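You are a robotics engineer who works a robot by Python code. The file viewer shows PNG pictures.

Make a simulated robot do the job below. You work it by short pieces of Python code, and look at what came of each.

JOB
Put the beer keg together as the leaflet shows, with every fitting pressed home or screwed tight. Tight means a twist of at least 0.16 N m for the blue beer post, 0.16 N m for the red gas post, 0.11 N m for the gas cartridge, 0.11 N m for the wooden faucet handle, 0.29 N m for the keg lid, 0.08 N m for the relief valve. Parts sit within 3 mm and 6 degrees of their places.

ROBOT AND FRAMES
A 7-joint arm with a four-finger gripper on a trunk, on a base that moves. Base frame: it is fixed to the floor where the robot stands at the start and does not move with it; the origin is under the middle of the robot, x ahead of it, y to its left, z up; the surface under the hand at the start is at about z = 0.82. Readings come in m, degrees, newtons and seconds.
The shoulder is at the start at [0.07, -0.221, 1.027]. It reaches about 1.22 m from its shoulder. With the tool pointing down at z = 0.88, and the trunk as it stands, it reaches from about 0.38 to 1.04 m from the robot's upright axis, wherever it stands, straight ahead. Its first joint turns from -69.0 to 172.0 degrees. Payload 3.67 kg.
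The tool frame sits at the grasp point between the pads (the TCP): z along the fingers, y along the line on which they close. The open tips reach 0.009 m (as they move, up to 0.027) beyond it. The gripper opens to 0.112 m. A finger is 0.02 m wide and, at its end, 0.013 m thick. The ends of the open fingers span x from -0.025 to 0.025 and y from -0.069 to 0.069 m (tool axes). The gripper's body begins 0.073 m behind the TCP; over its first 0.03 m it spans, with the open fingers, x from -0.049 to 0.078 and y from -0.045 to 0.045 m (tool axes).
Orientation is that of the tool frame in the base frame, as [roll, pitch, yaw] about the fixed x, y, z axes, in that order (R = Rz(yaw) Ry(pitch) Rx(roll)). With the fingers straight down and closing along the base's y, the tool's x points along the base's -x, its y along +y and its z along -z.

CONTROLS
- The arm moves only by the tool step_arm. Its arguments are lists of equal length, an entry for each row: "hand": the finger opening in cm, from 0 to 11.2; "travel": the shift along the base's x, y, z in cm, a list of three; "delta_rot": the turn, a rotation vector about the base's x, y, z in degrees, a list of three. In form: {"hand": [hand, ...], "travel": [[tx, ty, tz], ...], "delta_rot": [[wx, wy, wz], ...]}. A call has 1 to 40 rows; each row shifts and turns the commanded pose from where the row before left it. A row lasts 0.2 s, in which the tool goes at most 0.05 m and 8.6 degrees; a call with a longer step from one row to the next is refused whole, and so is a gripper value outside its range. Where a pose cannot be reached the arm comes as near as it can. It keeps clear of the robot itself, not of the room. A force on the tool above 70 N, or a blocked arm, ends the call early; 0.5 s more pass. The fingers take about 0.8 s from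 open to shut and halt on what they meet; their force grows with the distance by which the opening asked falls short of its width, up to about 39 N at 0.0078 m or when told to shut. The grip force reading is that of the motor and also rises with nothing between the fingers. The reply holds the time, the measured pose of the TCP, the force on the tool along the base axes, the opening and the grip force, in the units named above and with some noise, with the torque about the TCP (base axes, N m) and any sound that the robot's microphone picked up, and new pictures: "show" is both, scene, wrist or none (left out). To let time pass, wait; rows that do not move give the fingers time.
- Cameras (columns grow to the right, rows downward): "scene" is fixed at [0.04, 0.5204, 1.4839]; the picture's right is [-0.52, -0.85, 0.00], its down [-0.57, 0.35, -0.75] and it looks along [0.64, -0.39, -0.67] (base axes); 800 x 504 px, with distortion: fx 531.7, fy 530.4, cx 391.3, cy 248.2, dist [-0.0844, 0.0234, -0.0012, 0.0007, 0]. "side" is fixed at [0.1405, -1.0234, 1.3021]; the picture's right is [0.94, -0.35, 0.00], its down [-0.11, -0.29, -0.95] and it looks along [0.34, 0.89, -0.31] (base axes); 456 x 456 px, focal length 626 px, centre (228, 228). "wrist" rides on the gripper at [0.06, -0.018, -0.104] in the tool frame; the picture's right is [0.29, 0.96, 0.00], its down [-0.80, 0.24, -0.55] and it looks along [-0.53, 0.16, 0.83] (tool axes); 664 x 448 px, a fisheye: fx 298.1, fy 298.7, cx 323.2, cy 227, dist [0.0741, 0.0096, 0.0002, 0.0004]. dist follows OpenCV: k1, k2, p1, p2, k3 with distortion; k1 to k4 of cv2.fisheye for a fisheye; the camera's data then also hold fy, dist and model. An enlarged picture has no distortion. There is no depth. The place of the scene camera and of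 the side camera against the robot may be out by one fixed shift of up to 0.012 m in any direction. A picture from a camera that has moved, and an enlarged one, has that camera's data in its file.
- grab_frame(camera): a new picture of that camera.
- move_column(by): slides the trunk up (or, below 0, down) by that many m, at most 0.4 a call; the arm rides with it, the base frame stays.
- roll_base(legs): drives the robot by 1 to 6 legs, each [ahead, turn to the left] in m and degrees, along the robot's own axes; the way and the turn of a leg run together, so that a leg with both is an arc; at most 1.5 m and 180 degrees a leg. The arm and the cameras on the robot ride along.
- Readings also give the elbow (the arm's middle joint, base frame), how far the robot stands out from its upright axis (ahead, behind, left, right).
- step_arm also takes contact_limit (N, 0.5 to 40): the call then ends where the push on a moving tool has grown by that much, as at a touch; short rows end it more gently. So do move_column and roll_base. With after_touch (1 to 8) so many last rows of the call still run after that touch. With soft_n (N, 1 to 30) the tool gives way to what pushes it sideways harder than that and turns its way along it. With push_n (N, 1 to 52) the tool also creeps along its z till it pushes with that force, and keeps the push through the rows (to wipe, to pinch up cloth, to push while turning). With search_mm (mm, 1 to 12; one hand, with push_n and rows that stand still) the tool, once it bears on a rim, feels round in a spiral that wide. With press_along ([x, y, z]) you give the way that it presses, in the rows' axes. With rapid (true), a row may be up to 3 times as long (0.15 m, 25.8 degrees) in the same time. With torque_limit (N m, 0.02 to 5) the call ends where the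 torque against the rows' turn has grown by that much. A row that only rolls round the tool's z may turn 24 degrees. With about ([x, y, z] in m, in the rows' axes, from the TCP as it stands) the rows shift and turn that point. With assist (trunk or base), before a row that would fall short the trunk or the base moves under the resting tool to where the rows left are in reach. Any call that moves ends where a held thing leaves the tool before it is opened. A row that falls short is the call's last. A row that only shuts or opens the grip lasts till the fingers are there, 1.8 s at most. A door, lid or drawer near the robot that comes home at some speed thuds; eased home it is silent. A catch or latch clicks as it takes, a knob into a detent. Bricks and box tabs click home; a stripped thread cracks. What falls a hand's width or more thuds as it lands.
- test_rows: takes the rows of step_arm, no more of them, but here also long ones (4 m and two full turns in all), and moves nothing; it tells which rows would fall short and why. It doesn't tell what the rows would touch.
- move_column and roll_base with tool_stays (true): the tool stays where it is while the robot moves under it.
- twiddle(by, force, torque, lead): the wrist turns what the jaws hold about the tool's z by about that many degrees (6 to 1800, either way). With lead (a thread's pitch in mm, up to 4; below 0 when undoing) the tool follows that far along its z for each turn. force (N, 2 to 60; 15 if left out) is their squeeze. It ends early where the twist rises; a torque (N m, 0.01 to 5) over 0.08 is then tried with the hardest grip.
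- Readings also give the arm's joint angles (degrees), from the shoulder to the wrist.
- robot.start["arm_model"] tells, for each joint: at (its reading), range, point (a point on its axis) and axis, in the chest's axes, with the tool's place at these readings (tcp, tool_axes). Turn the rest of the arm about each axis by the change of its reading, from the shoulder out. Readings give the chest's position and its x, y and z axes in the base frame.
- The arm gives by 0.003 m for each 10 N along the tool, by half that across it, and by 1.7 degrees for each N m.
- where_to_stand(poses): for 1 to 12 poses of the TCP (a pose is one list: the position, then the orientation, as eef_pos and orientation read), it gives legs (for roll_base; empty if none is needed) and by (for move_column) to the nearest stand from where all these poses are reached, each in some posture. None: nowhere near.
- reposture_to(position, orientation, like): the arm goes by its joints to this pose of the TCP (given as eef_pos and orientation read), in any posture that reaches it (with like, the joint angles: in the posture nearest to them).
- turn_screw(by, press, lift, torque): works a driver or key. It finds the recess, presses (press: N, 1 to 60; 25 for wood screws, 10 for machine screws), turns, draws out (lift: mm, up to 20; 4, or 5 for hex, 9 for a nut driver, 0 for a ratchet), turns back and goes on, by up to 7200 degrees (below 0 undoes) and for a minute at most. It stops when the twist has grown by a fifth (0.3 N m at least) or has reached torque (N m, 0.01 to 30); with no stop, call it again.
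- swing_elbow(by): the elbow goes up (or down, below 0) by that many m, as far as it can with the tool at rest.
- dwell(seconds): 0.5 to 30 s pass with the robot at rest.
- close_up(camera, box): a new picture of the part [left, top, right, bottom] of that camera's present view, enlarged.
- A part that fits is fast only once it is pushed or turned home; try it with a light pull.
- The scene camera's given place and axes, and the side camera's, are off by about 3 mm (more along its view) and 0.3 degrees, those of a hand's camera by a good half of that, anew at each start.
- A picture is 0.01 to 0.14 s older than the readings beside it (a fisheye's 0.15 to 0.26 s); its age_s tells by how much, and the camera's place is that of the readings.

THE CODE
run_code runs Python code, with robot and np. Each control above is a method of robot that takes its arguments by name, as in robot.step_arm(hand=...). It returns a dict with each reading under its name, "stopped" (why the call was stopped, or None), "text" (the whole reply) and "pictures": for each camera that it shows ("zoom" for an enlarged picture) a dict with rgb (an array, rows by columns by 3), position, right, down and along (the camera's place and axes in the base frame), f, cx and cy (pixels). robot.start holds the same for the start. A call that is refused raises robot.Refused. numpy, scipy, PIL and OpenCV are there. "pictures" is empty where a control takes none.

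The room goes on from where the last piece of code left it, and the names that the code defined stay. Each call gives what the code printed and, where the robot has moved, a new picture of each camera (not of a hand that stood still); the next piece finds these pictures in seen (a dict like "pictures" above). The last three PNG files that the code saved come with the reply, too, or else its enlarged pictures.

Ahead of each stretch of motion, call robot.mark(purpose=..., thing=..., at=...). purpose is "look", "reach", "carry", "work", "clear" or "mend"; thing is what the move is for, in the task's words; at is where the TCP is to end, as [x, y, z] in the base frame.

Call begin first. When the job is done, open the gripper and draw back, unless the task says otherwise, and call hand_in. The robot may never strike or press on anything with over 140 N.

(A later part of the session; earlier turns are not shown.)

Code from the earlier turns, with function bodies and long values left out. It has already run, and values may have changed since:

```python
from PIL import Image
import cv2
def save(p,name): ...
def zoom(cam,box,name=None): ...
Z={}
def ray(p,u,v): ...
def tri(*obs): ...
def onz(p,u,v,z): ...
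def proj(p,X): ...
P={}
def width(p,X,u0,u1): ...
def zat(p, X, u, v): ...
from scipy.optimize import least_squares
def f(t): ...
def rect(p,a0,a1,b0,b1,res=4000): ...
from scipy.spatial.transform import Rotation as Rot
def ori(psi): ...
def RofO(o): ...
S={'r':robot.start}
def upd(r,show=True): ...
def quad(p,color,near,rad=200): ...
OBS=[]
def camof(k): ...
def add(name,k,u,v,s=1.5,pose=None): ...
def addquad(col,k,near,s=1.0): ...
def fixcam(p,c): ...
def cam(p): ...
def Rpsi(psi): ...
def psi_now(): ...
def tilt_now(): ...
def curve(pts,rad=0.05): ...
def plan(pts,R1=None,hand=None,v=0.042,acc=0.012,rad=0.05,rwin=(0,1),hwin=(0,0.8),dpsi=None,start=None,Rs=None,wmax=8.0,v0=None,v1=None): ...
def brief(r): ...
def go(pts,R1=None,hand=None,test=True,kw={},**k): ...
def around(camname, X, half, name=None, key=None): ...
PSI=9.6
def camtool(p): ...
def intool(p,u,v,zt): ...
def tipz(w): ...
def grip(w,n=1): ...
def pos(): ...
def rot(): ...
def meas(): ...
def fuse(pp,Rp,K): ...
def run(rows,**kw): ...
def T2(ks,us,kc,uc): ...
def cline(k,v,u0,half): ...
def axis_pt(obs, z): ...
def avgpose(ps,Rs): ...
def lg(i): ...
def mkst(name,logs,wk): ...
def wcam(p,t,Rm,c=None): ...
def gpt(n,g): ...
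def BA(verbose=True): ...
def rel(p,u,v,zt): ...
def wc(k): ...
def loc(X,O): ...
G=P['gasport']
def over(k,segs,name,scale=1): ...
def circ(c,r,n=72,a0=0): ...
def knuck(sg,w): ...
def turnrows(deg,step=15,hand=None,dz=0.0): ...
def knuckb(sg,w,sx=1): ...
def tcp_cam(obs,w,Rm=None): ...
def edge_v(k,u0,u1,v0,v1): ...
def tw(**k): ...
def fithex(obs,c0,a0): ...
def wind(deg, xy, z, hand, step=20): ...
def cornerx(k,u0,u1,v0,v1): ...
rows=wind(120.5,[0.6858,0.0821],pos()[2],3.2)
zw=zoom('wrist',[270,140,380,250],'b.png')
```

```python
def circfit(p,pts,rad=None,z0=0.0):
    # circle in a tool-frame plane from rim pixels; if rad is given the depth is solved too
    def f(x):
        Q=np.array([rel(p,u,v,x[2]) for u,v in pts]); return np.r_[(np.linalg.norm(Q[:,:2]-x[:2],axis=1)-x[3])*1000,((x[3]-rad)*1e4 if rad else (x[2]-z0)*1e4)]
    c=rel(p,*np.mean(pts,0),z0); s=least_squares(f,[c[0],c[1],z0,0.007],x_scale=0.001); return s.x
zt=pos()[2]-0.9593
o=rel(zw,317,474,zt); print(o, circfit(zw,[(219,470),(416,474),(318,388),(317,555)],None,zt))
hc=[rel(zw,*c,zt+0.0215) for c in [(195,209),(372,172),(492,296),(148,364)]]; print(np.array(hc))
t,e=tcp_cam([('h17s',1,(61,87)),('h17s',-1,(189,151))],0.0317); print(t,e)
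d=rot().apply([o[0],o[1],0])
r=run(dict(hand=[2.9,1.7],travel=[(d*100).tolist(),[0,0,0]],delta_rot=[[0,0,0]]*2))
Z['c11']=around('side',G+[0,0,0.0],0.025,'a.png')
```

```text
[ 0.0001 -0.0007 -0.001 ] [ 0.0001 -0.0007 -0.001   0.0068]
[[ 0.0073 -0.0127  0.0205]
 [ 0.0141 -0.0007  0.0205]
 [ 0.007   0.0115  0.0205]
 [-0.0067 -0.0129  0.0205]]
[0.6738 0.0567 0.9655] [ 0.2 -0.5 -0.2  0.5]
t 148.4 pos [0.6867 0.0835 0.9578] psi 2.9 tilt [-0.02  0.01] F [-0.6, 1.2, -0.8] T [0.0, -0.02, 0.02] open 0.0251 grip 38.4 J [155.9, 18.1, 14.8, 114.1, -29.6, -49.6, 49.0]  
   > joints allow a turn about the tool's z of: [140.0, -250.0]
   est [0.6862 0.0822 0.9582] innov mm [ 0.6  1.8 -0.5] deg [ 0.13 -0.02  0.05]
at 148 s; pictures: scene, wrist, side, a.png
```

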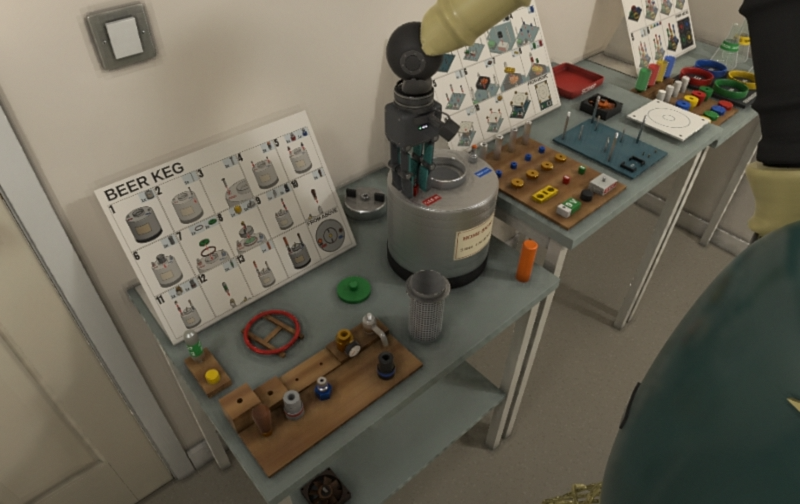

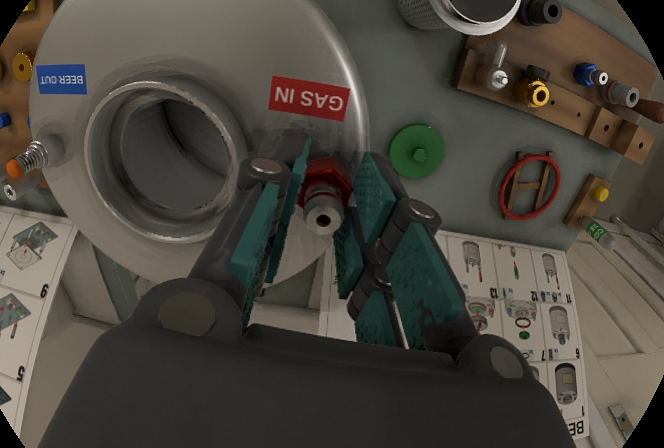

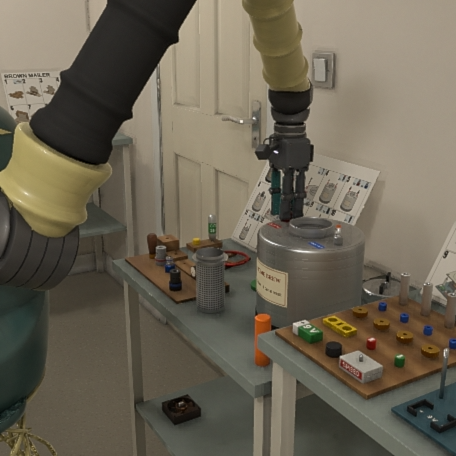

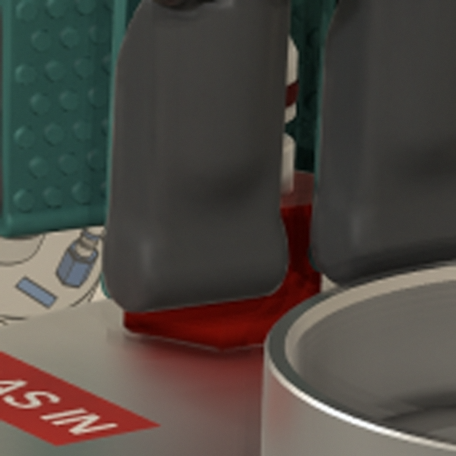

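```python
def snug(goal,step=1.0,maxn=10):
    T=[]
    for i in range(maxn):
        r=upd(robot.step_arm(**turnrows(step,step)),False); S['R']=Rot.from_euler('z',-step,degrees=True)*S['R']
        T.append(r['torque'][2]); ex_=[l for l in r['text'].split('\n') if 'sound' in l or 'hear' in l or 'stopped' in l]
        print(i,'Tz',r['torque'],'F',r['wrist_force'],'open',r['opening'],'yaw',r['orientation'][2],ex_)
        if T[-1]>=goal or r['stopped']: break
    return T
snug(0.21,1.0,8)
Z['c12']=around('side',G+[0,0,0.0],0.025,'a.png')
```

```text
0 Tz [0.02, 0.0, 0.24] F [-0.8, 1.5, 0.0] open 0.0251 yaw -177.2 []
at 149 s; pictures: scene, wrist, side, a.png
```

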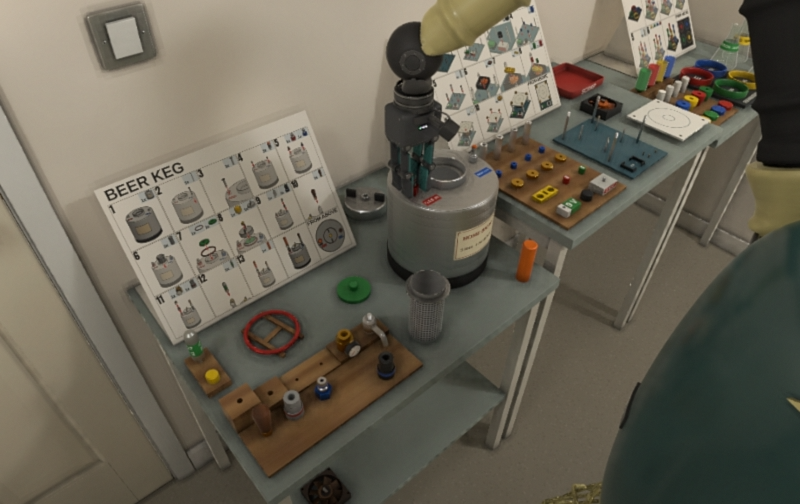

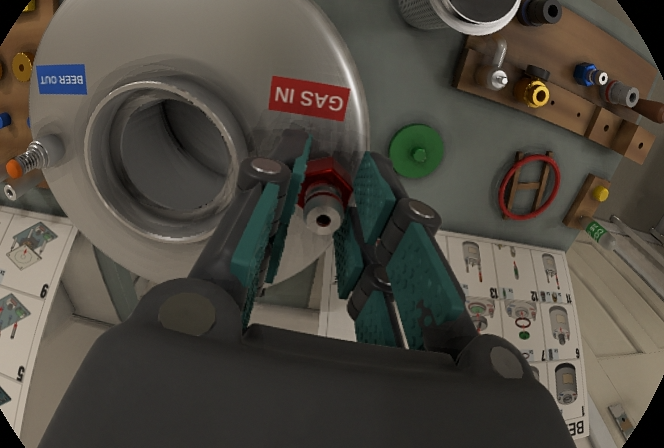

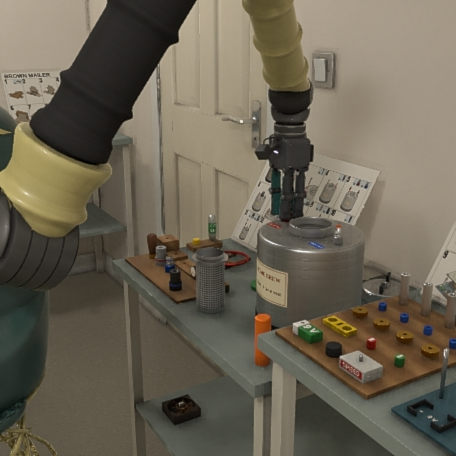

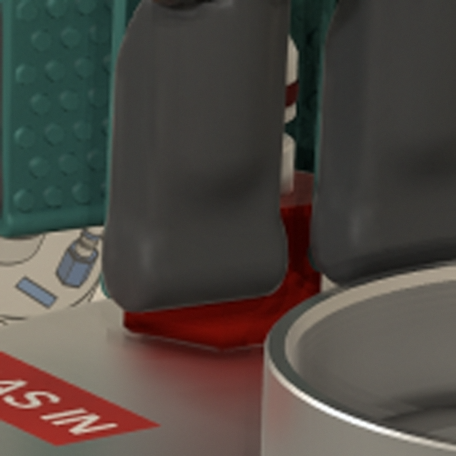

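```python
r=upd(robot.dwell(seconds=0.5),False); print(r['torque'],r['wrist_force'])
robot.mark(purpose='clear',thing='red gas post',at=list(pos()+[0,0,0.05]))
grip(3.2)
S['p']=(pos()+meas()[0])/2
tgt=P['blue']+[0,0,0.0095]
robot.mark(purpose='reach',thing='blue beer post',at=list(tgt))
p=pos()
r=go([p+[0,0,0.065],[0.62,0.21,1.0],np.r_[tgt[:2],0.88],tgt],Rpsi(99.6),None,rad=[0.025,0.08,0.05],rwin=(0.07,0.88))
Z['w18']=zoom('wrist',[270,140,380,250],'a.png')
around('scene',P['blue']+[0,0,0.01],0.07,'b.png','g18c');around('side',P['blue']+[0,0,0.015],0.055,'c.png','g18s');
def kpred(ks,w):
    for k in ks: print(k,{(s1,sx):proj(cam(k),pos()+rot().apply(knuckb(s1,w,sx)))[0].round().tolist() for s1 in(1,-1) for sx in (1,-1)})
kpred(['g18c','g18s'],r['opening'])
```

```text
[0.0, -0.04, 0.21] [-1.9, 3.0, 0.4]
t 150.4 pos [0.6875 0.0831 0.9583] psi 1.9 tilt [-0.07  0.03] F [0.3, 0.1, 0.4] T [0.0, -0.03, -0.01] open 0.0323 grip 0.0 J [155.9, 18.0, 14.7, 113.9, -29.3, -49.6, 49.4]  
   > mean force: [-0.05, 0.16, -0.26]
   > joints allow a turn about the tool's z of: [140.0, -250.0]
   est [0.6865 0.0824 0.9582] innov mm [1.3 0.9 0.1] deg [0.09 0.18 0.34]
t 154.5 pos [0.5061 0.3597 0.7763] psi 99.6 tilt [ 0.05 -0.04] F [-0.9, -0.9, -0.9] T [0.01, -0.02, 0.02] open 0.0323 grip 0.0 J [129.4, 0.7, 42.9, 109.6, -52.3, -42.4, -0.8]  
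   > joints allow a turn about the tool's z of: [100.0, -180.0]
   est [0.5061 0.3599 0.7755] innov mm [-2.8 -0.3  1.4] deg [-0.08 -0.12  0.  ]
   rows 18 err mm [-2.8 -0.1  0.6]
g18c {(1, 1): [623.0, 212.0], (1, -1): [373.0, 384.0], (-1, 1): [421.0, -2.0], (-1, -1): [175.0, 157.0]}
g18s {(1, 1): [147.0, 214.0], (1, -1): [59.0, 151.0], (-1, 1): [372.0, 171.0], (-1, -1): [279.0, 110.0]}
at 154 s; pictures: scene, wrist, side, a.png, b.png, c.png
```

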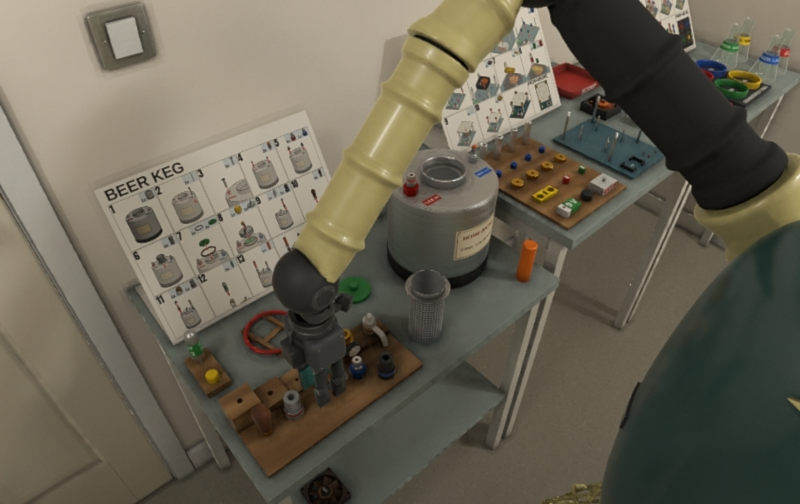

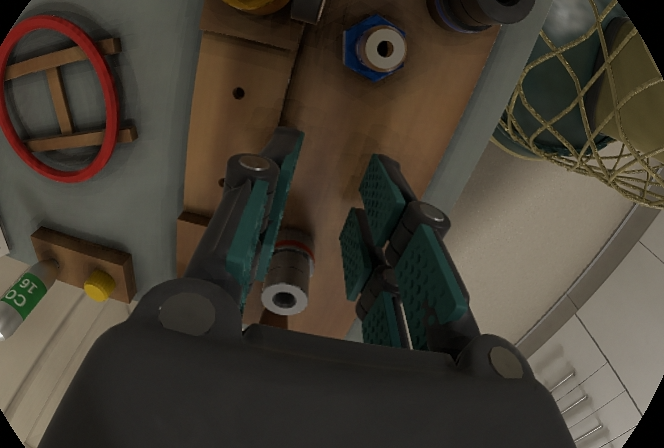

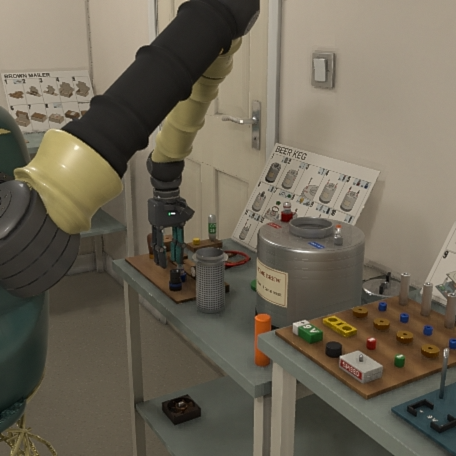

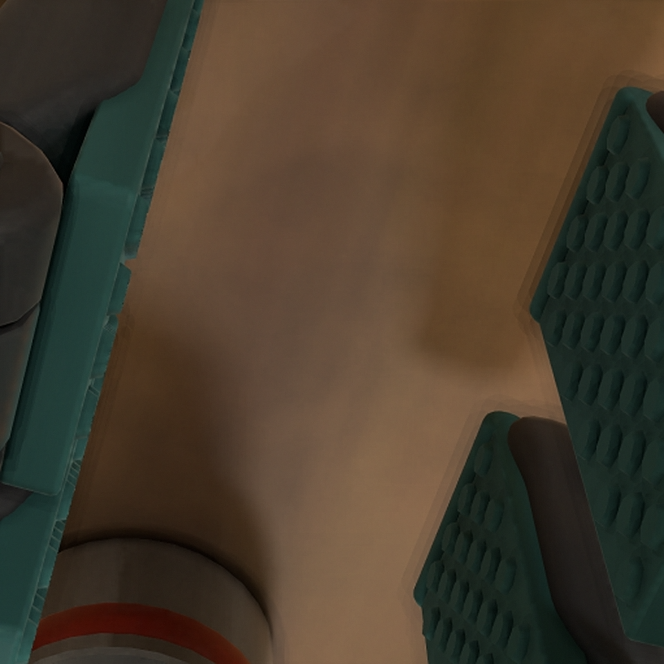

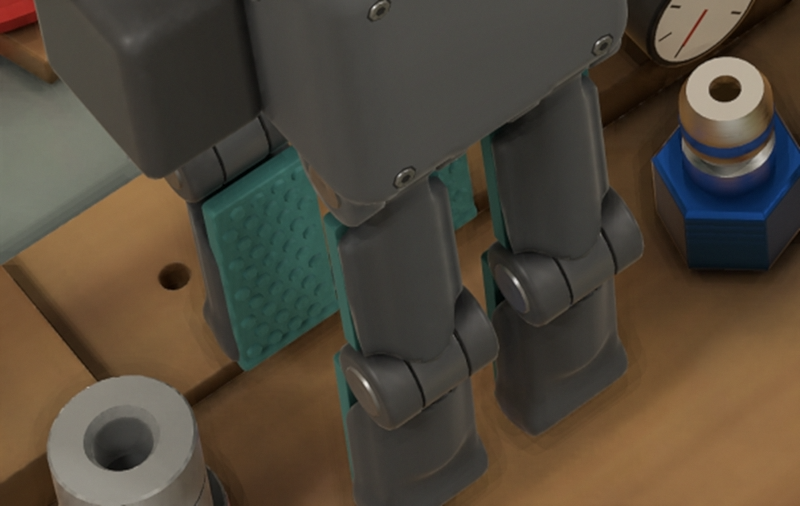

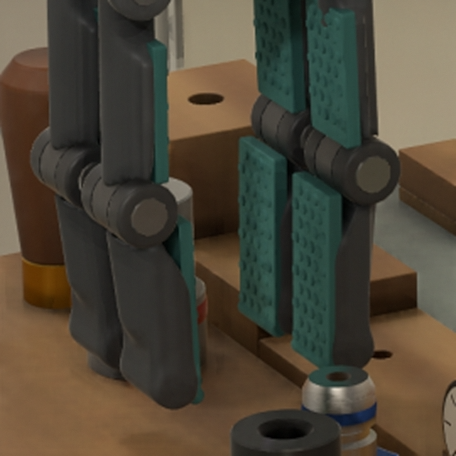

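```python
X,e=T2('g18s',(338,376),'g18c',(725,88)); print(X,e,loc(X,P['blue']))
t,e=tcp_cam([('g18s',1,(147,217)),('g18s',-1,(373,175)),('g18c',1,(366,394),-1)],0.0323); print(t,e)
print('wrist',rel(seen['wrist'],385,49,t[2]-X[2]),rot().inv().apply(X-t))
for k in ('black','reg','fau'): print(k,loc(P[k],X))
print(r['text'])
Z['chk']=zoom('scene',[280,295,430,415],'a.png'); Z['w18b']=zoom('wrist',[270,0,480,110],'b.png')
a=robot.start['pictures']['scene']['rgb'].astype(float); b=seen['scene']['rgb'].astype(float)
Image.fromarray(np.clip(abs(a-b)*3,0,255).astype('uint8')).save('c.png')
```

```text
[0.5162 0.293  0.7659] 0.04 [ -4.  -67.2   0.6]
[0.5063 0.3613 0.7739] [-0.3  1.  -1.3  0.2 -0.6 -1.3]
wrist [0.0675 0.0015 0.008 ] [0.0689 0.0016 0.0081]
black [-31.4 -36.6   6.4]
reg [ 53.5 -14.8   4.6]
fau [ 53.7 -70.8  14.4]
time: 154.5
eef_pos: [0.5061, 0.3597, 0.7763]
orientation: [-179.9, -0.1, -80.4]
wrist_force: [-0.9, -0.9, -0.9]
torque: [0.01, -0.02, 0.02]
opening: 0.0323
grip_force: 0.0
joint angles: [129.4, 0.7, 42.9, 109.6, -52.3, -42.4, -0.8]
elbow: [0.5275, 0.021, 1.3396]
joints allow a turn about the tool's z of: [100.0, -180.0]
trunk travel left (down, up): [-0.475, 0.365]
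robot x, y, heading: [-0.0001, -0.0021, 25.1]
stands out: [0.668, 0.28, 0.3, 0.304]
chest position: [0.0004, -0.0001, 1.028]
chest axes: [[0.9076, 0.4199, 0.0], [-0.4199, 0.9076, 0.0002], [0.0001, -0.0002, 1.0]]
at 154 s; pictures: a.png, b.png, c.png
```

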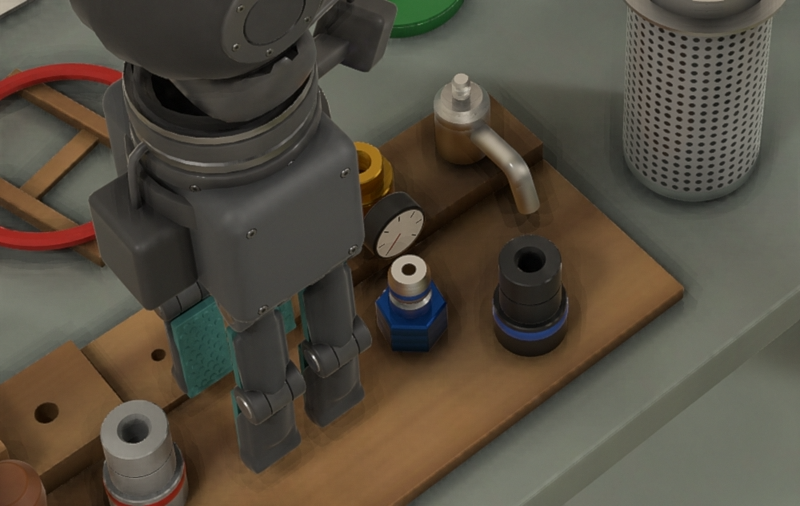

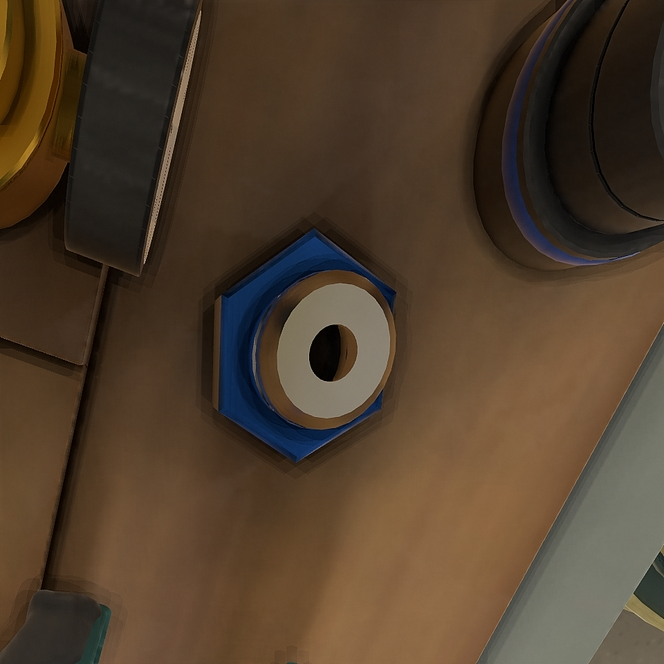

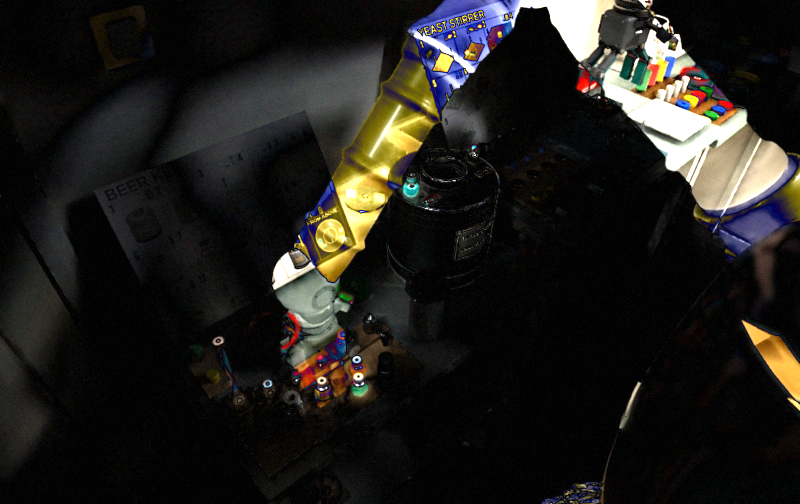

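```python
P['blue0']=P['blue'].copy(); OBS[:]=[o for o in OBS if o[0]!='blue']
P['blue']=X.copy()
gc,e=tri((wc('w7g'),379,148),(cam('g7c'),741,279)); print('gauge centre',gc,e,loc(gc,P['reg']),loc(gc,X))
P['gauge']=gc
gl=loc(gc,X); bl=loc(P['black'],X)
def foot(psi,w):
    xs=np.linspace(-25,25,51); pts_=[]
    for y in (w/2,w/2+6.5,w/2+13):
        for s in(1,-1): pts_+=[(x,s*y) for x in xs]
    a=np.radians(psi-PSI); Rm=np.array([[np.cos(a),-np.sin(a)],[np.sin(a),np.cos(a)]]); return np.array(pts_)@Rm.T
for psi in range(10,190,10):
    F=foot(psi,21)
    dg=np.hypot(np.clip(gl[0]-F[:,0],0,None),np.clip(abs(F[:,1]-gl[1])-13.5,0,None)).min()
    db=(np.linalg.norm(F-bl[:2],axis=1)-12.5).min(); print(psi,round(dg,1),round(db,1),end=' | ')
```

```text
gauge centre [0.5441 0.2826 0.7505] [np.float64(0.000415966197575227), np.float64(0.00041596619757531416)] [-27.8  -0.1 -20. ] [ 25.7 -14.9 -15.4]
10 0.5 2.0 | 20 0.0 1.7 | 30 0.0 4.7 | 40 0.0 8.1 | 50 0.0 10.3 | 60 0.0 12.6 | 70 0.0 9.9 | 80 1.2 7.5 | 90 2.1 3.9 | 100 2.0 1.5 | 110 0.0 2.5 | 120 0.0 6.2 | 130 0.0 9.6 | 140 0.0 11.6 | 150 0.0 12.2 | 160 0.0 11.3 | 170 2.9 9.0 | 180 2.8 5.3 |
at 154 s; pictures: none, as the robot has not moved
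```

```python
S['p']=t.copy(); p=pos()
tgt=X+[0,0,0.0267+0.006]
robot.mark(purpose='mend',thing='blue beer post',at=list(X+[0,0,0.0095]))
r=go([p+[0,0,0.045],np.r_[tgt[:2],p[2]+0.045],tgt],Rpsi(172),2.15,rad=[0.02,0.015],rwin=(0.15,0.92),acc=0.008)
Z['w19']=zoom('wrist',[270,120,380,230],'a.png')
around('scene',X+[0,0,0.025],0.07,'b.png','g19c');around('side',X+[0,0,0.03],0.055,'c.png','g19s');
kpred(['g19c','g19s'],r['opening'])
```

```text
t 157.6 pos [0.5184 0.2905 0.7994] psi 172.0 tilt [-0.05  0.01] F [-0.6, 0.2, 0.7] T [-0.03, -0.01, -0.02] open 0.0221 grip 0.1 J [124.6, 16.1, 51.3, 116.9, -67.2, -53.3, -65.7]  
   > joints allow a turn about the tool's z of: [210.0, -110.0]
   est [0.5168 0.2905 0.7988] innov mm [ 2.2 -2.5  0.8] deg [0.03 0.2  0.1 ]
   rows 13 err mm [ 0.5 -2.5  0.2]
g19c {(1, 1): [484.0, -13.0], (1, -1): [593.0, 202.0], (-1, 1): [223.0, 72.0], (-1, -1): [322.0, 294.0]}
g19s {(1, 1): [349.0, 159.0], (1, -1): [134.0, 175.0], (-1, 1): [316.0, 93.0], (-1, -1): [107.0, 108.0]}
at 158 s; pictures: scene, wrist, side, a.png, b.png, c.png
```

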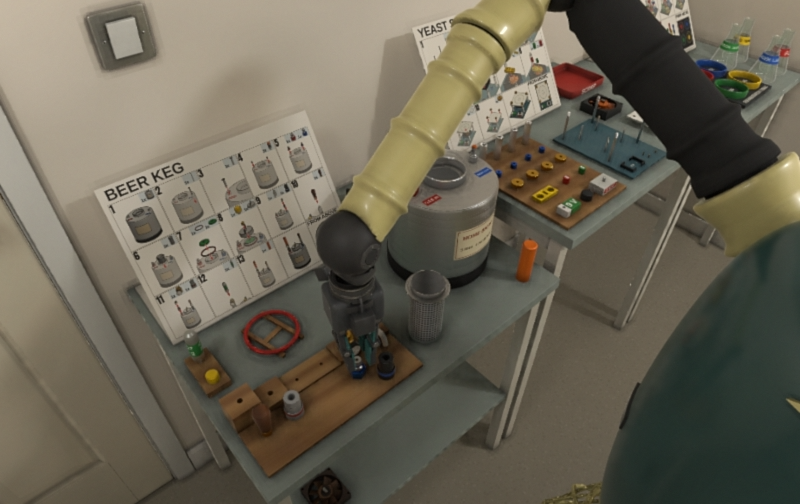

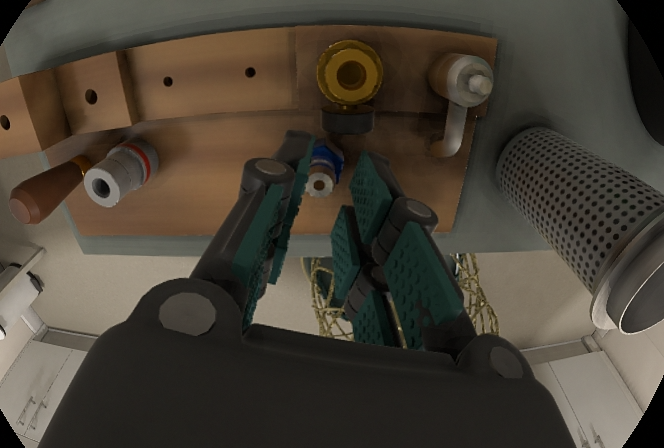

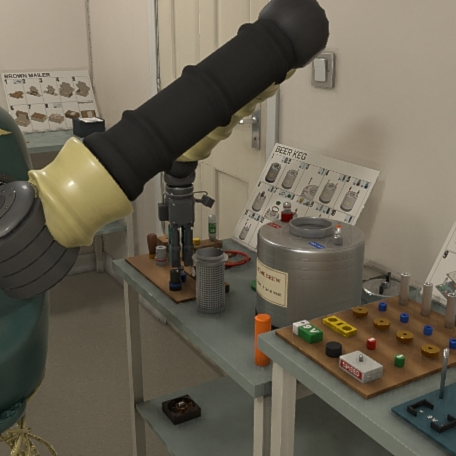

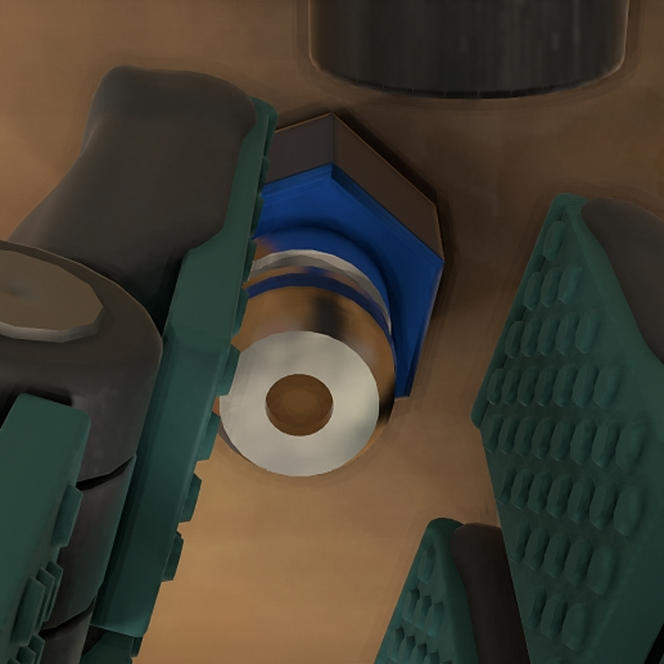

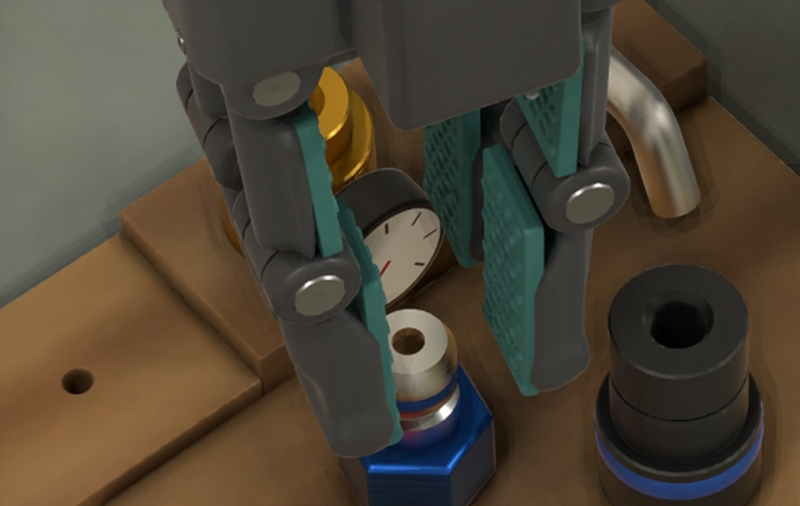

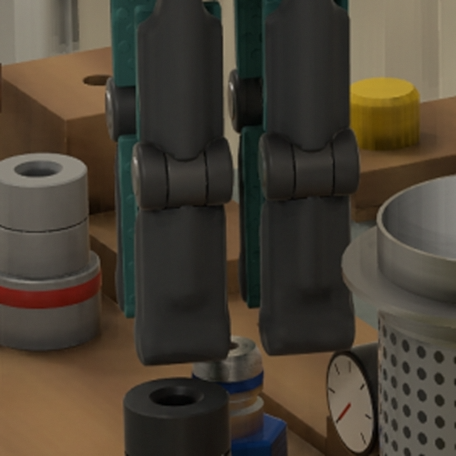

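```python
t,e=tcp_cam([('g19s',1,(137,175),-1),('g19s',-1,(110,108),-1),('g19c',1,(589,203),-1),('g19c',-1,(319,295),-1)],0.0221)
w=rel(Z['w19'],299,404,t[2]-X[2]); f_=rot().inv().apply(X-t); print(t,e,w,f_)
o=(w+f_)/2; assert np.linalg.norm(o[:2])<0.005
S['p']=t.copy()
d=rot().apply([o[0],o[1],0])
go([t+d+[0,0,-0.005],np.r_[(t+d)[:2],X[2]+0.0095]],Rpsi(172),None,acc=0.005,rad=0.002,kw=dict(contact_limit=5))
assert not S['r']['stopped']
r=grip(0.9)
assert 0.0115<r['opening']<0.016
B=P['beerport']
robot.mark(purpose='carry',thing='blue beer post',at=list(B+[0,0,0.04]))
p=pos(); q=B
r=go([p+[0,0,0.14],[0.60,0.16,1.04],np.r_[q[:2],1.04],np.r_[q[:2],1.008]],Rpsi(215),None,rad=[0.07,0.08,0.025],acc=0.009,rwin=(0.1,0.9))
around('side',B+[0,0,0.045],0.06,'a.png','h20s');around('scene',B+[0,0,0.05],0.085,'b.png','h20c');Z['w20']=zoom('wrist',[270,130,400,260],'c.png')
kpred(['h20c','h20s'],r['opening'])
```

```text
[0.5174 0.2909 0.7984] [-0.8  0.5 -0.8  0.8  0.2 -0.7 -0.8 -0.7] [-0.0017 -0.0019  0.0325] [-0.0014 -0.002   0.0325]
t 159.1 pos [0.5157 0.292  0.7761] psi 172.0 tilt [-0.05  0.01] F [-0.2, 0.6, 0.7] T [0.0, 0.0, 0.0] open 0.0221 grip 0.1 J [122.8, 15.0, 50.3, 116.5, -69.3, -51.8, -64.3]  
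   > joints allow a turn about the tool's z of: [210.0, -110.0]
   est [0.516  0.2928 0.7756] innov mm [-0.4 -1.   0.7] deg [0.03 0.2  0.1 ]
   rows 4 err mm [-0.1 -0.3  0.2]
t 159.9 pos [0.5154 0.2923 0.7758] psi 172.0 tilt [-0.09  0.01] F [0.3, 0.1, 1.0] T [-0.02, -0.03, 0.01] open 0.0126 grip 13.6 J [122.8, 15.0, 50.3, 116.5, -69.3, -51.8, -64.2]  
   > mean force: [0.16, 0.28, 0.62]
   > joints allow a turn about the tool's z of: [210.0, -110.0]
   est [0.5158 0.2926 0.7756] innov mm [-0.6 -0.5  0.2] deg [ 0.02  0.15 -0.03]
t 164.2 pos [ 0.7145 -0.0817  1.0088] psi -144.9 tilt [ 0.05 -0.07] F [-0.1, 0.7, -1.3] T [0.01, 0.03, 0.02] open 0.0126 grip 12.9 J [138.6, 65.3, 55.6, 114.9, -68.8, -92.4, -146.2]  
   > joints allow a turn about the tool's z of: [360.0, -20.0]
   est [ 0.7146 -0.0809  1.0084] innov mm [-0.2 -1.5  0.8] deg [-0.16 -0.11  0.2 ]
   rows 19 err mm [-0.1 -0.7  0.4]
h20c {(1, 1): [333.0, -21.0], (1, -1): [575.0, 26.0], (-1, 1): [274.0, 61.0], (-1, -1): [522.0, 111.0]}
h20s {(1, 1): [353.0, 20.0], (1, -1): [271.0, 62.0], (-1, 1): [214.0, 0.0], (-1, -1): [129.0, 40.0]}
at 164 s; pictures: scene, wrist, side, a.png, b.png, c.png
```

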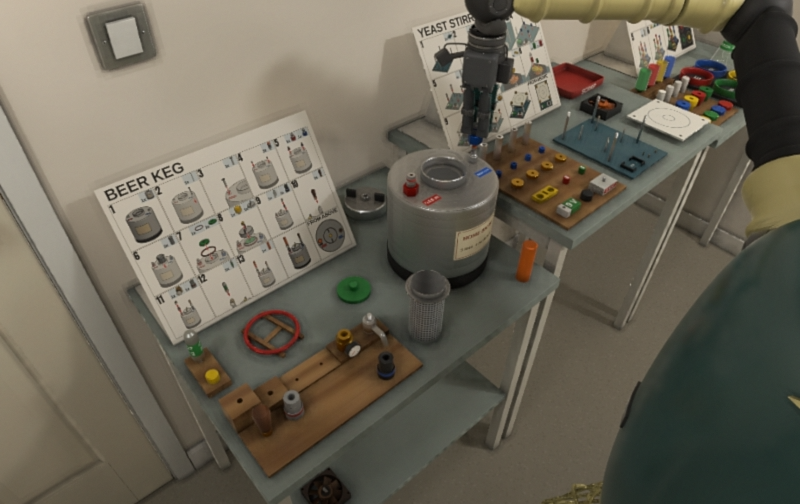

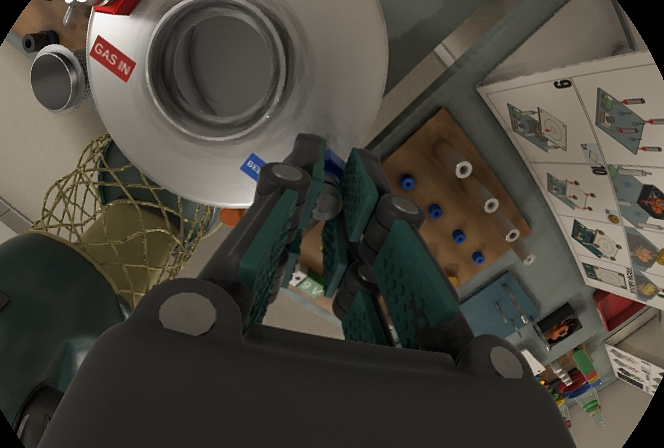

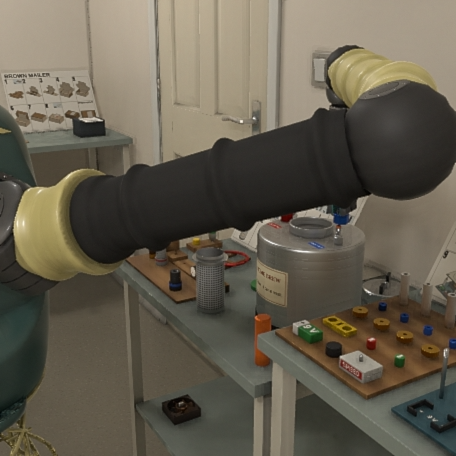

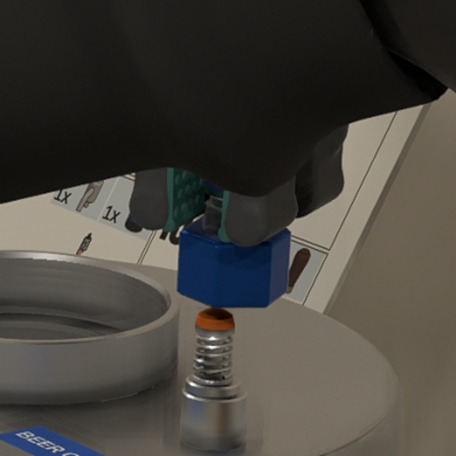

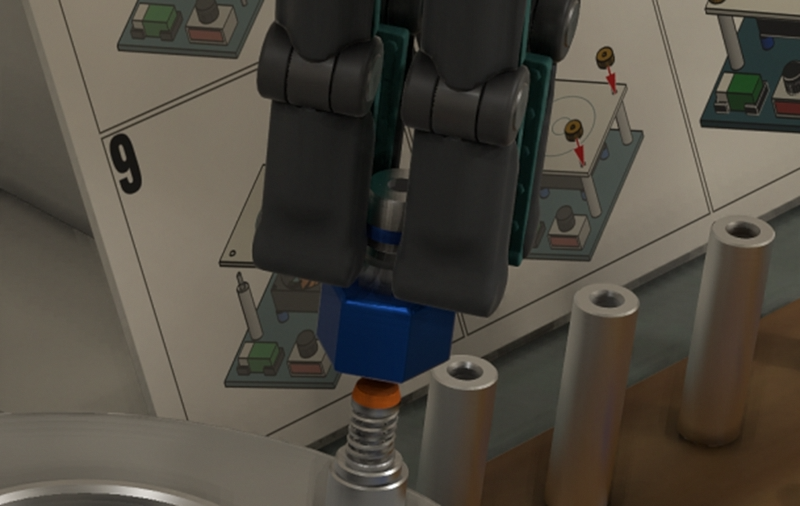

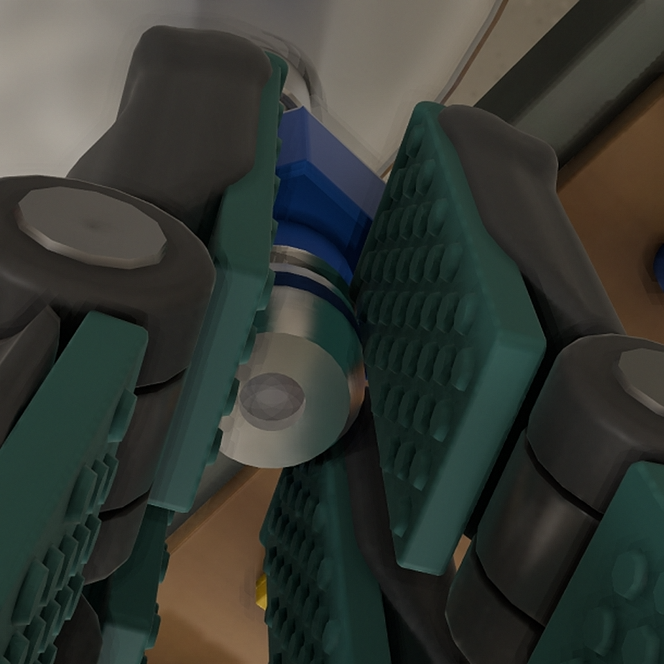

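```python
print('elbow',S['r']['elbow'])
def fithex2(obs,c0):
    def f(x):
        H=circ(x[:3],x[4],6,x[3])[:6]; out=[]
        for k,uv in obs:
            d=proj(cam(k),H)-uv; out+=list(d[np.argmin(np.linalg.norm(d,axis=1))])
        return np.r_[out,(x[4]-0.0144)/0.0002]
    best=min((least_squares(f,[*c0,a,0.0144],x_scale=[.001,.001,.001,1,.001]) for a in range(0,60,10)),key=lambda s:s.cost)
    return best.x,best.fun.round(1)
x,e=fithex2([('h20s',(177,291)),('h20s',(212,307)),('h20s',(268,307)),('h20c',(318,337)),('h20c',(334,371)),('h20c',(400,383)),('h20c',(450,358))],pos()-[0,0,0.048]); print(x,e)
Z['d1']=around('side',B+[0,0,0.01],0.03,'a.png');Z['d2']=around('scene',B+[0,0,0.008],0.045,'b.png')
print(T2('h20s',(215,316),'h20c',(377,388)),T2('h20s',(214,384),'h20c',(370,461)))
def keg_pose():
    zc=zoom('scene',[370,140,510,230]); out={}
    for col,nm in (('b','b'),('r','r')):
        c0=np.mean([P[nm+s] for s in('BL','BR','FL','FR')],0); Z['_k']=zc
        try:
            q=quad(zc,col,proj(cam(zc),c0)[0],40); X=np.array([onz(cam(zc),*c,0.9195) for c in q]); out[nm]=X.mean(0)
        except Exception as ex_: print(col,'not seen')
    return out
q=quad(Z['p2'],'b',np.array((642,180))); KB0=np.array([onz(cam('p2'),*c,0.9195) for c in q]).mean(0)
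q=quad(Z['p2'],'r',np.array((355,335))); KR0=np.array([onz(cam('p2'),*c,0.9195) for c in q]).mean(0)
def keg_now():
    o=keg_pose(); a0=KR0-KB0; a1=o['r']-o['b']; da=np.degrees(np.arctan2(a1[1],a1[0])-np.arctan2(a0[1],a0[0]))
    Rk=Rot.from_euler('z',da,degrees=True); f=lambda X:Rk.apply(X-(KR0+KB0)/2)+(o['r']+o['b'])/2
    print('keg turned %.2f'%da,'beer',f(P['beerport']),'gas',f(P['gasport'])); return f(P['beerport']),f(P['gasport']),da
Bn,Gn,da=keg_now()
```

```text
elbow [0.5072, -0.5137, 1.2]
[  0.7164  -0.0807   0.9607 -21.3965   0.0144] [-0.2  1.4 -0.3  0.1 -0.7  0.3 -1.8 -1.7  0.9 -1.   1.7 -0.6 -1.3  1.7 -0.2]
(array([ 0.7133, -0.0778,  0.9535]), np.float64(0.22)) (array([ 0.7137, -0.0787,  0.935 ]), np.float64(0.16))
keg turned -0.03 beer [ 0.7139 -0.0786  0.9335] gas [0.6863 0.0832 0.9331]
at 164 s; pictures: a.png, b.png
```

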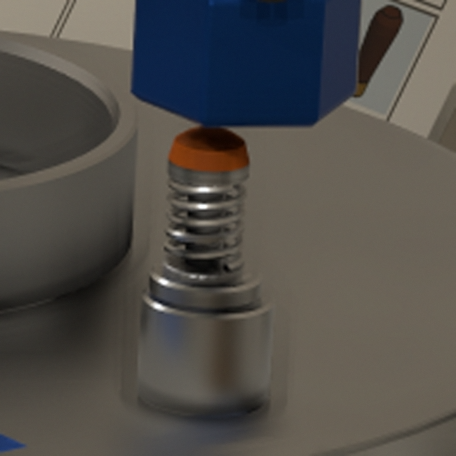

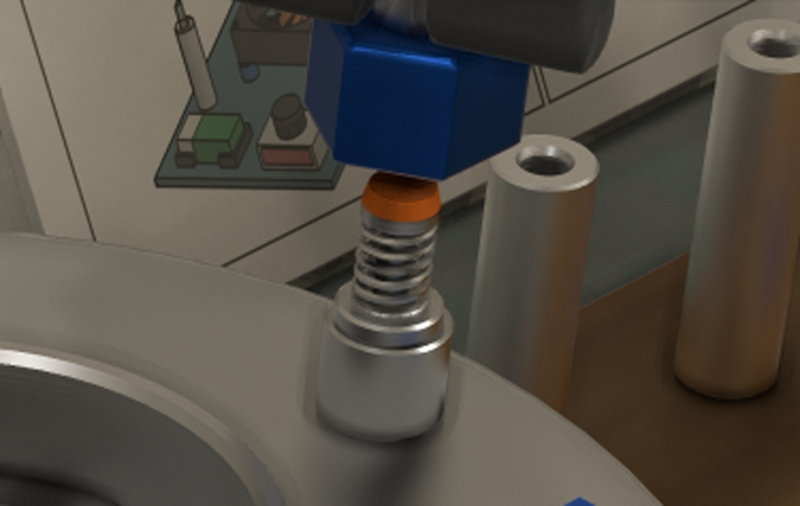

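```python
B=np.array([0.7138,-0.0786,0.9335]); G=np.array([0.6862,0.0832,0.9331])
p=pos(); d=np.r_[(B-x[:3])[:2],0]
r=go([p+d+[0,0,-0.005],p+d+[0,0,-0.037]],None,None,rad=0.002,v=0.004,acc=0.003,kw=dict(contact_limit=4))
print('bottom z about',x[2]-(p[2]-pos()[2]))
Z['d3']=around('scene',B+[0,0,0.008],0.045,'b.png');Z['d4']=around('side',B+[0,0,0.0],0.025,'a.png')
```

```text
t 166.7 pos [ 0.7119 -0.079   0.9824] psi -144.8 tilt [ 0.17 -0.1 ] F [0.5, -0.3, -0.7] T [0.01, -0.03, 0.0] open 0.0126 grip 13.2 J [137.6, 65.8, 54.2, 116.5, -70.4, -90.1, -145.5] STOP stopped in row 10: the force on the tool changed by as much as was asked; the commanded pose now lies on the row's line, as far along as the tool got
   > joints allow a turn about the tool's z of: [360.0, -20.0]
   > stopped in row 10: the force on the tool changed by as much as was asked; the commanded pose now lies on the row's line, as far along as the tool got
   est [ 0.7119 -0.079   0.9824] innov mm [-0.1 -0.2 11. ] deg [-0.03 -0.14  0.11]
   rows 11 err mm [-0.1 -0.1 11. ]
bottom z about 0.9347002659384819
at 167 s; pictures: scene, wrist, side, b.png, a.png
```

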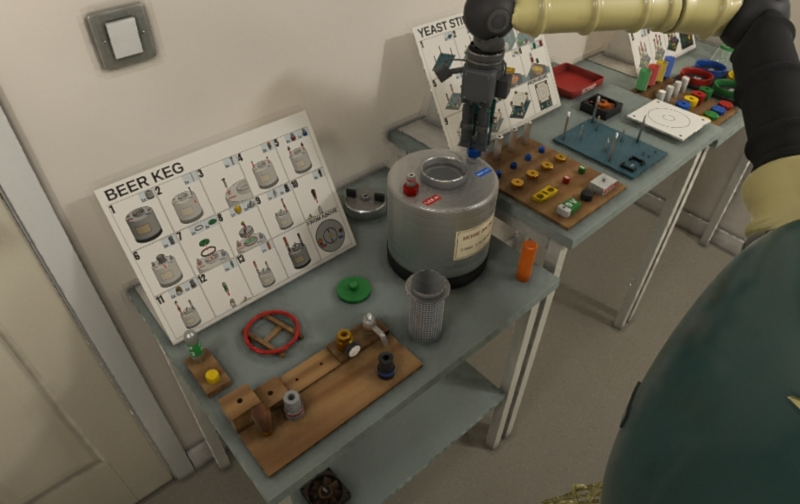

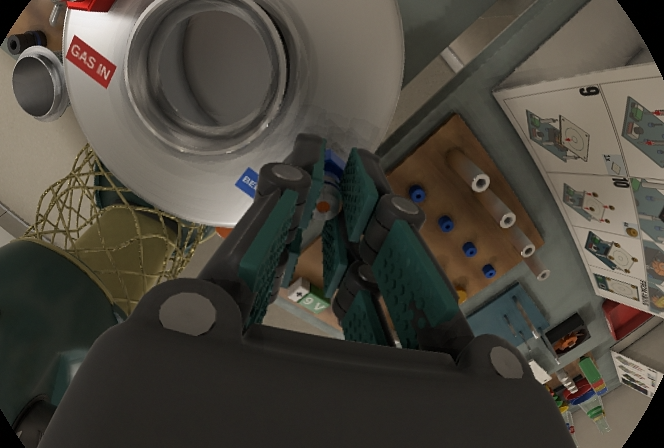

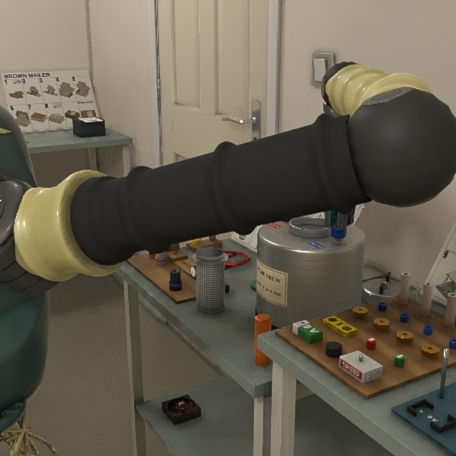

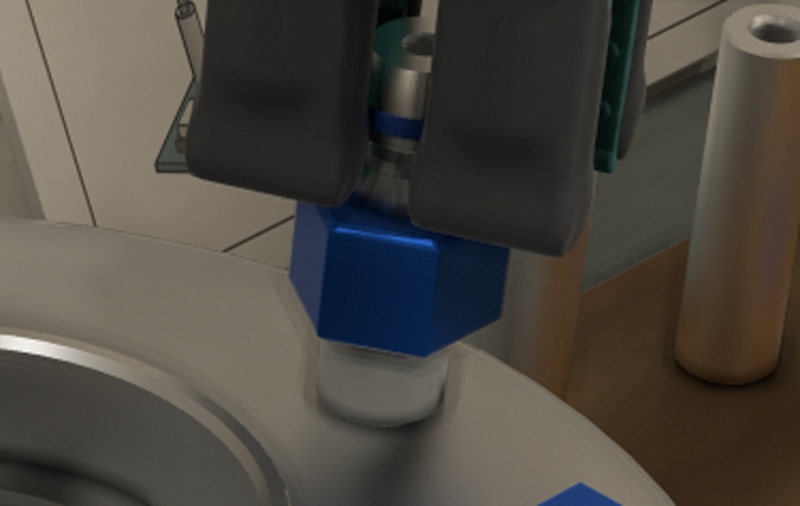

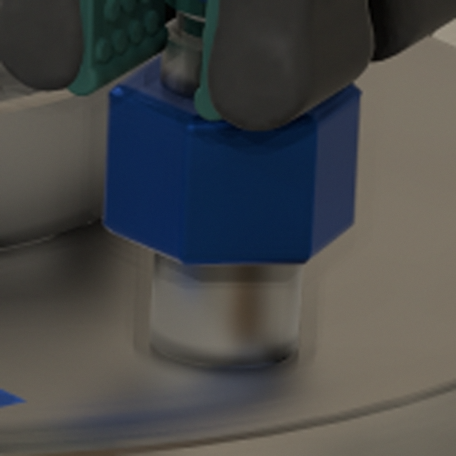

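```python
x,e=fithex2([('d4',(103,225)),('d4',(185,264)),('d4',(309,263)),('d4',(354,224)),('d3',(289,277)),('d3',(319,337)),('d3',(426,356)),('d3',(502,317))],pos()-[0,0,0.048]); print(x,e,(x[:3]-B)*1000)
print('axis should be at',proj(cam('d3'),x[:3]+[0,0,0.039]),proj(cam('d4'),x[:3]+[0,0,0.017]))
sg=[circ(x[:3],0.0144,6,x[3]),circ(x[:3]+[0,0,0.017],0.0144,6,x[3]),circ(B-[0,0,0.014],0.0083),circ(x[:3]+[0,0,0.039],0.003)]
over('d4',sg,'a.png',2);over('d3',sg,'b.png')
```

```text
[ 0.7137 -0.0792  0.934  39.3595  0.0144] [ 0.3  1.4 -1.4 -2.1  1.1 -1.1 -0.4  2.5 -1.2  0.8  0.1 -1.4  1.  -0.4 -0.2  0.1  0.2] [-0.1367 -0.5604  0.4949]
axis should be at [[426.0309  36.8654]] [[236.6379  86.3881]]
at 167 s; pictures: a.png, b.png
```

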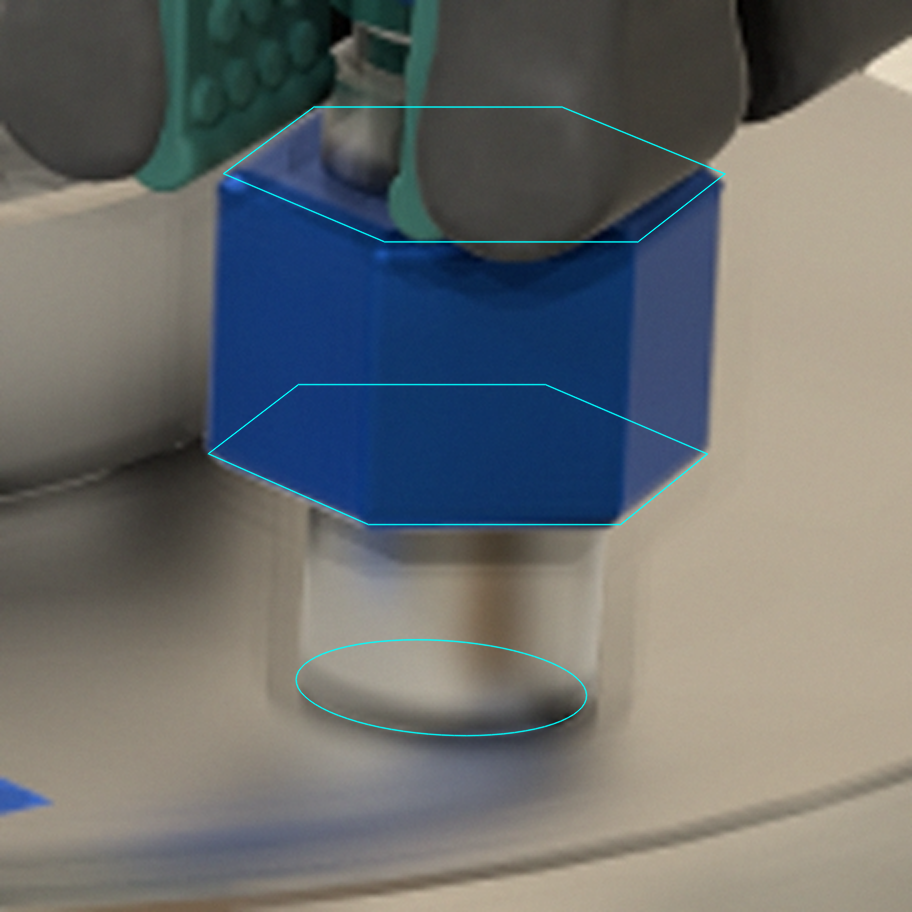

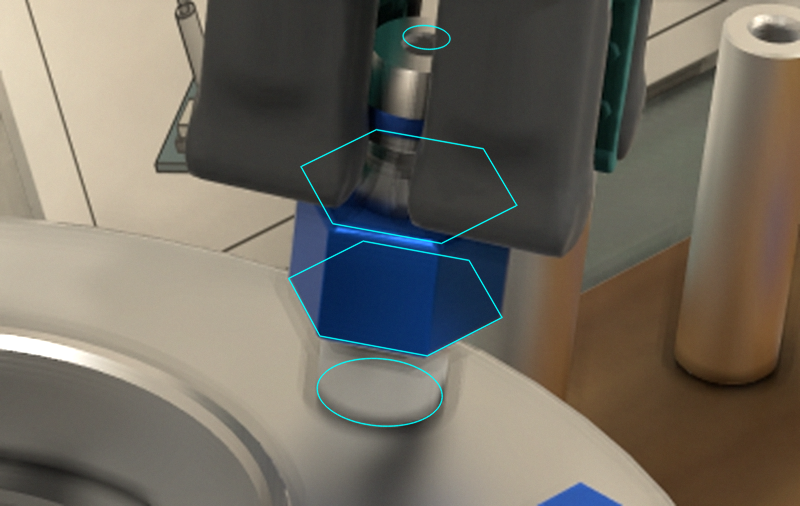

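```python
B=np.array([0.7139,-0.0789,0.9335])
robot.mark(purpose='work',thing='blue beer post',at=list(pos()-[0,0,0.013]))
rows=turnrows(300,20); pre=turnrows(30,10)
rows={k:pre[k]+turnrows(280,20)[k] for k in pre}; rows['travel'][0]=[0.03,0.02,0]
r=run(rows,push_n=5,torque_limit=0.13)
Z['d5']=around('scene',B+[0,0,0.008],0.045,'b.png');Z['d6']=around('side',B+[0,0,0.0],0.025,'a.png')
```

```text
t 171.4 pos [ 0.7135 -0.0784  0.97  ] psi -95.0 tilt [-0.12  0.11] F [0.6, -3.4, 4.6] T [-0.01, -0.01, -0.02] open 0.0122 grip 13.0 J [164.7, 30.6, 2.9, 116.7, -38.1, -54.0, 139.0]  
   > joints allow a turn about the tool's z of: [90.0, -330.0]
   est [ 0.7132 -0.0785  0.97  ] innov mm [  1.3   0.4 -12.4] deg [ 0.05  0.37 -0.28]
at 171 s; pictures: scene, wrist, side, b.png, a.png
```

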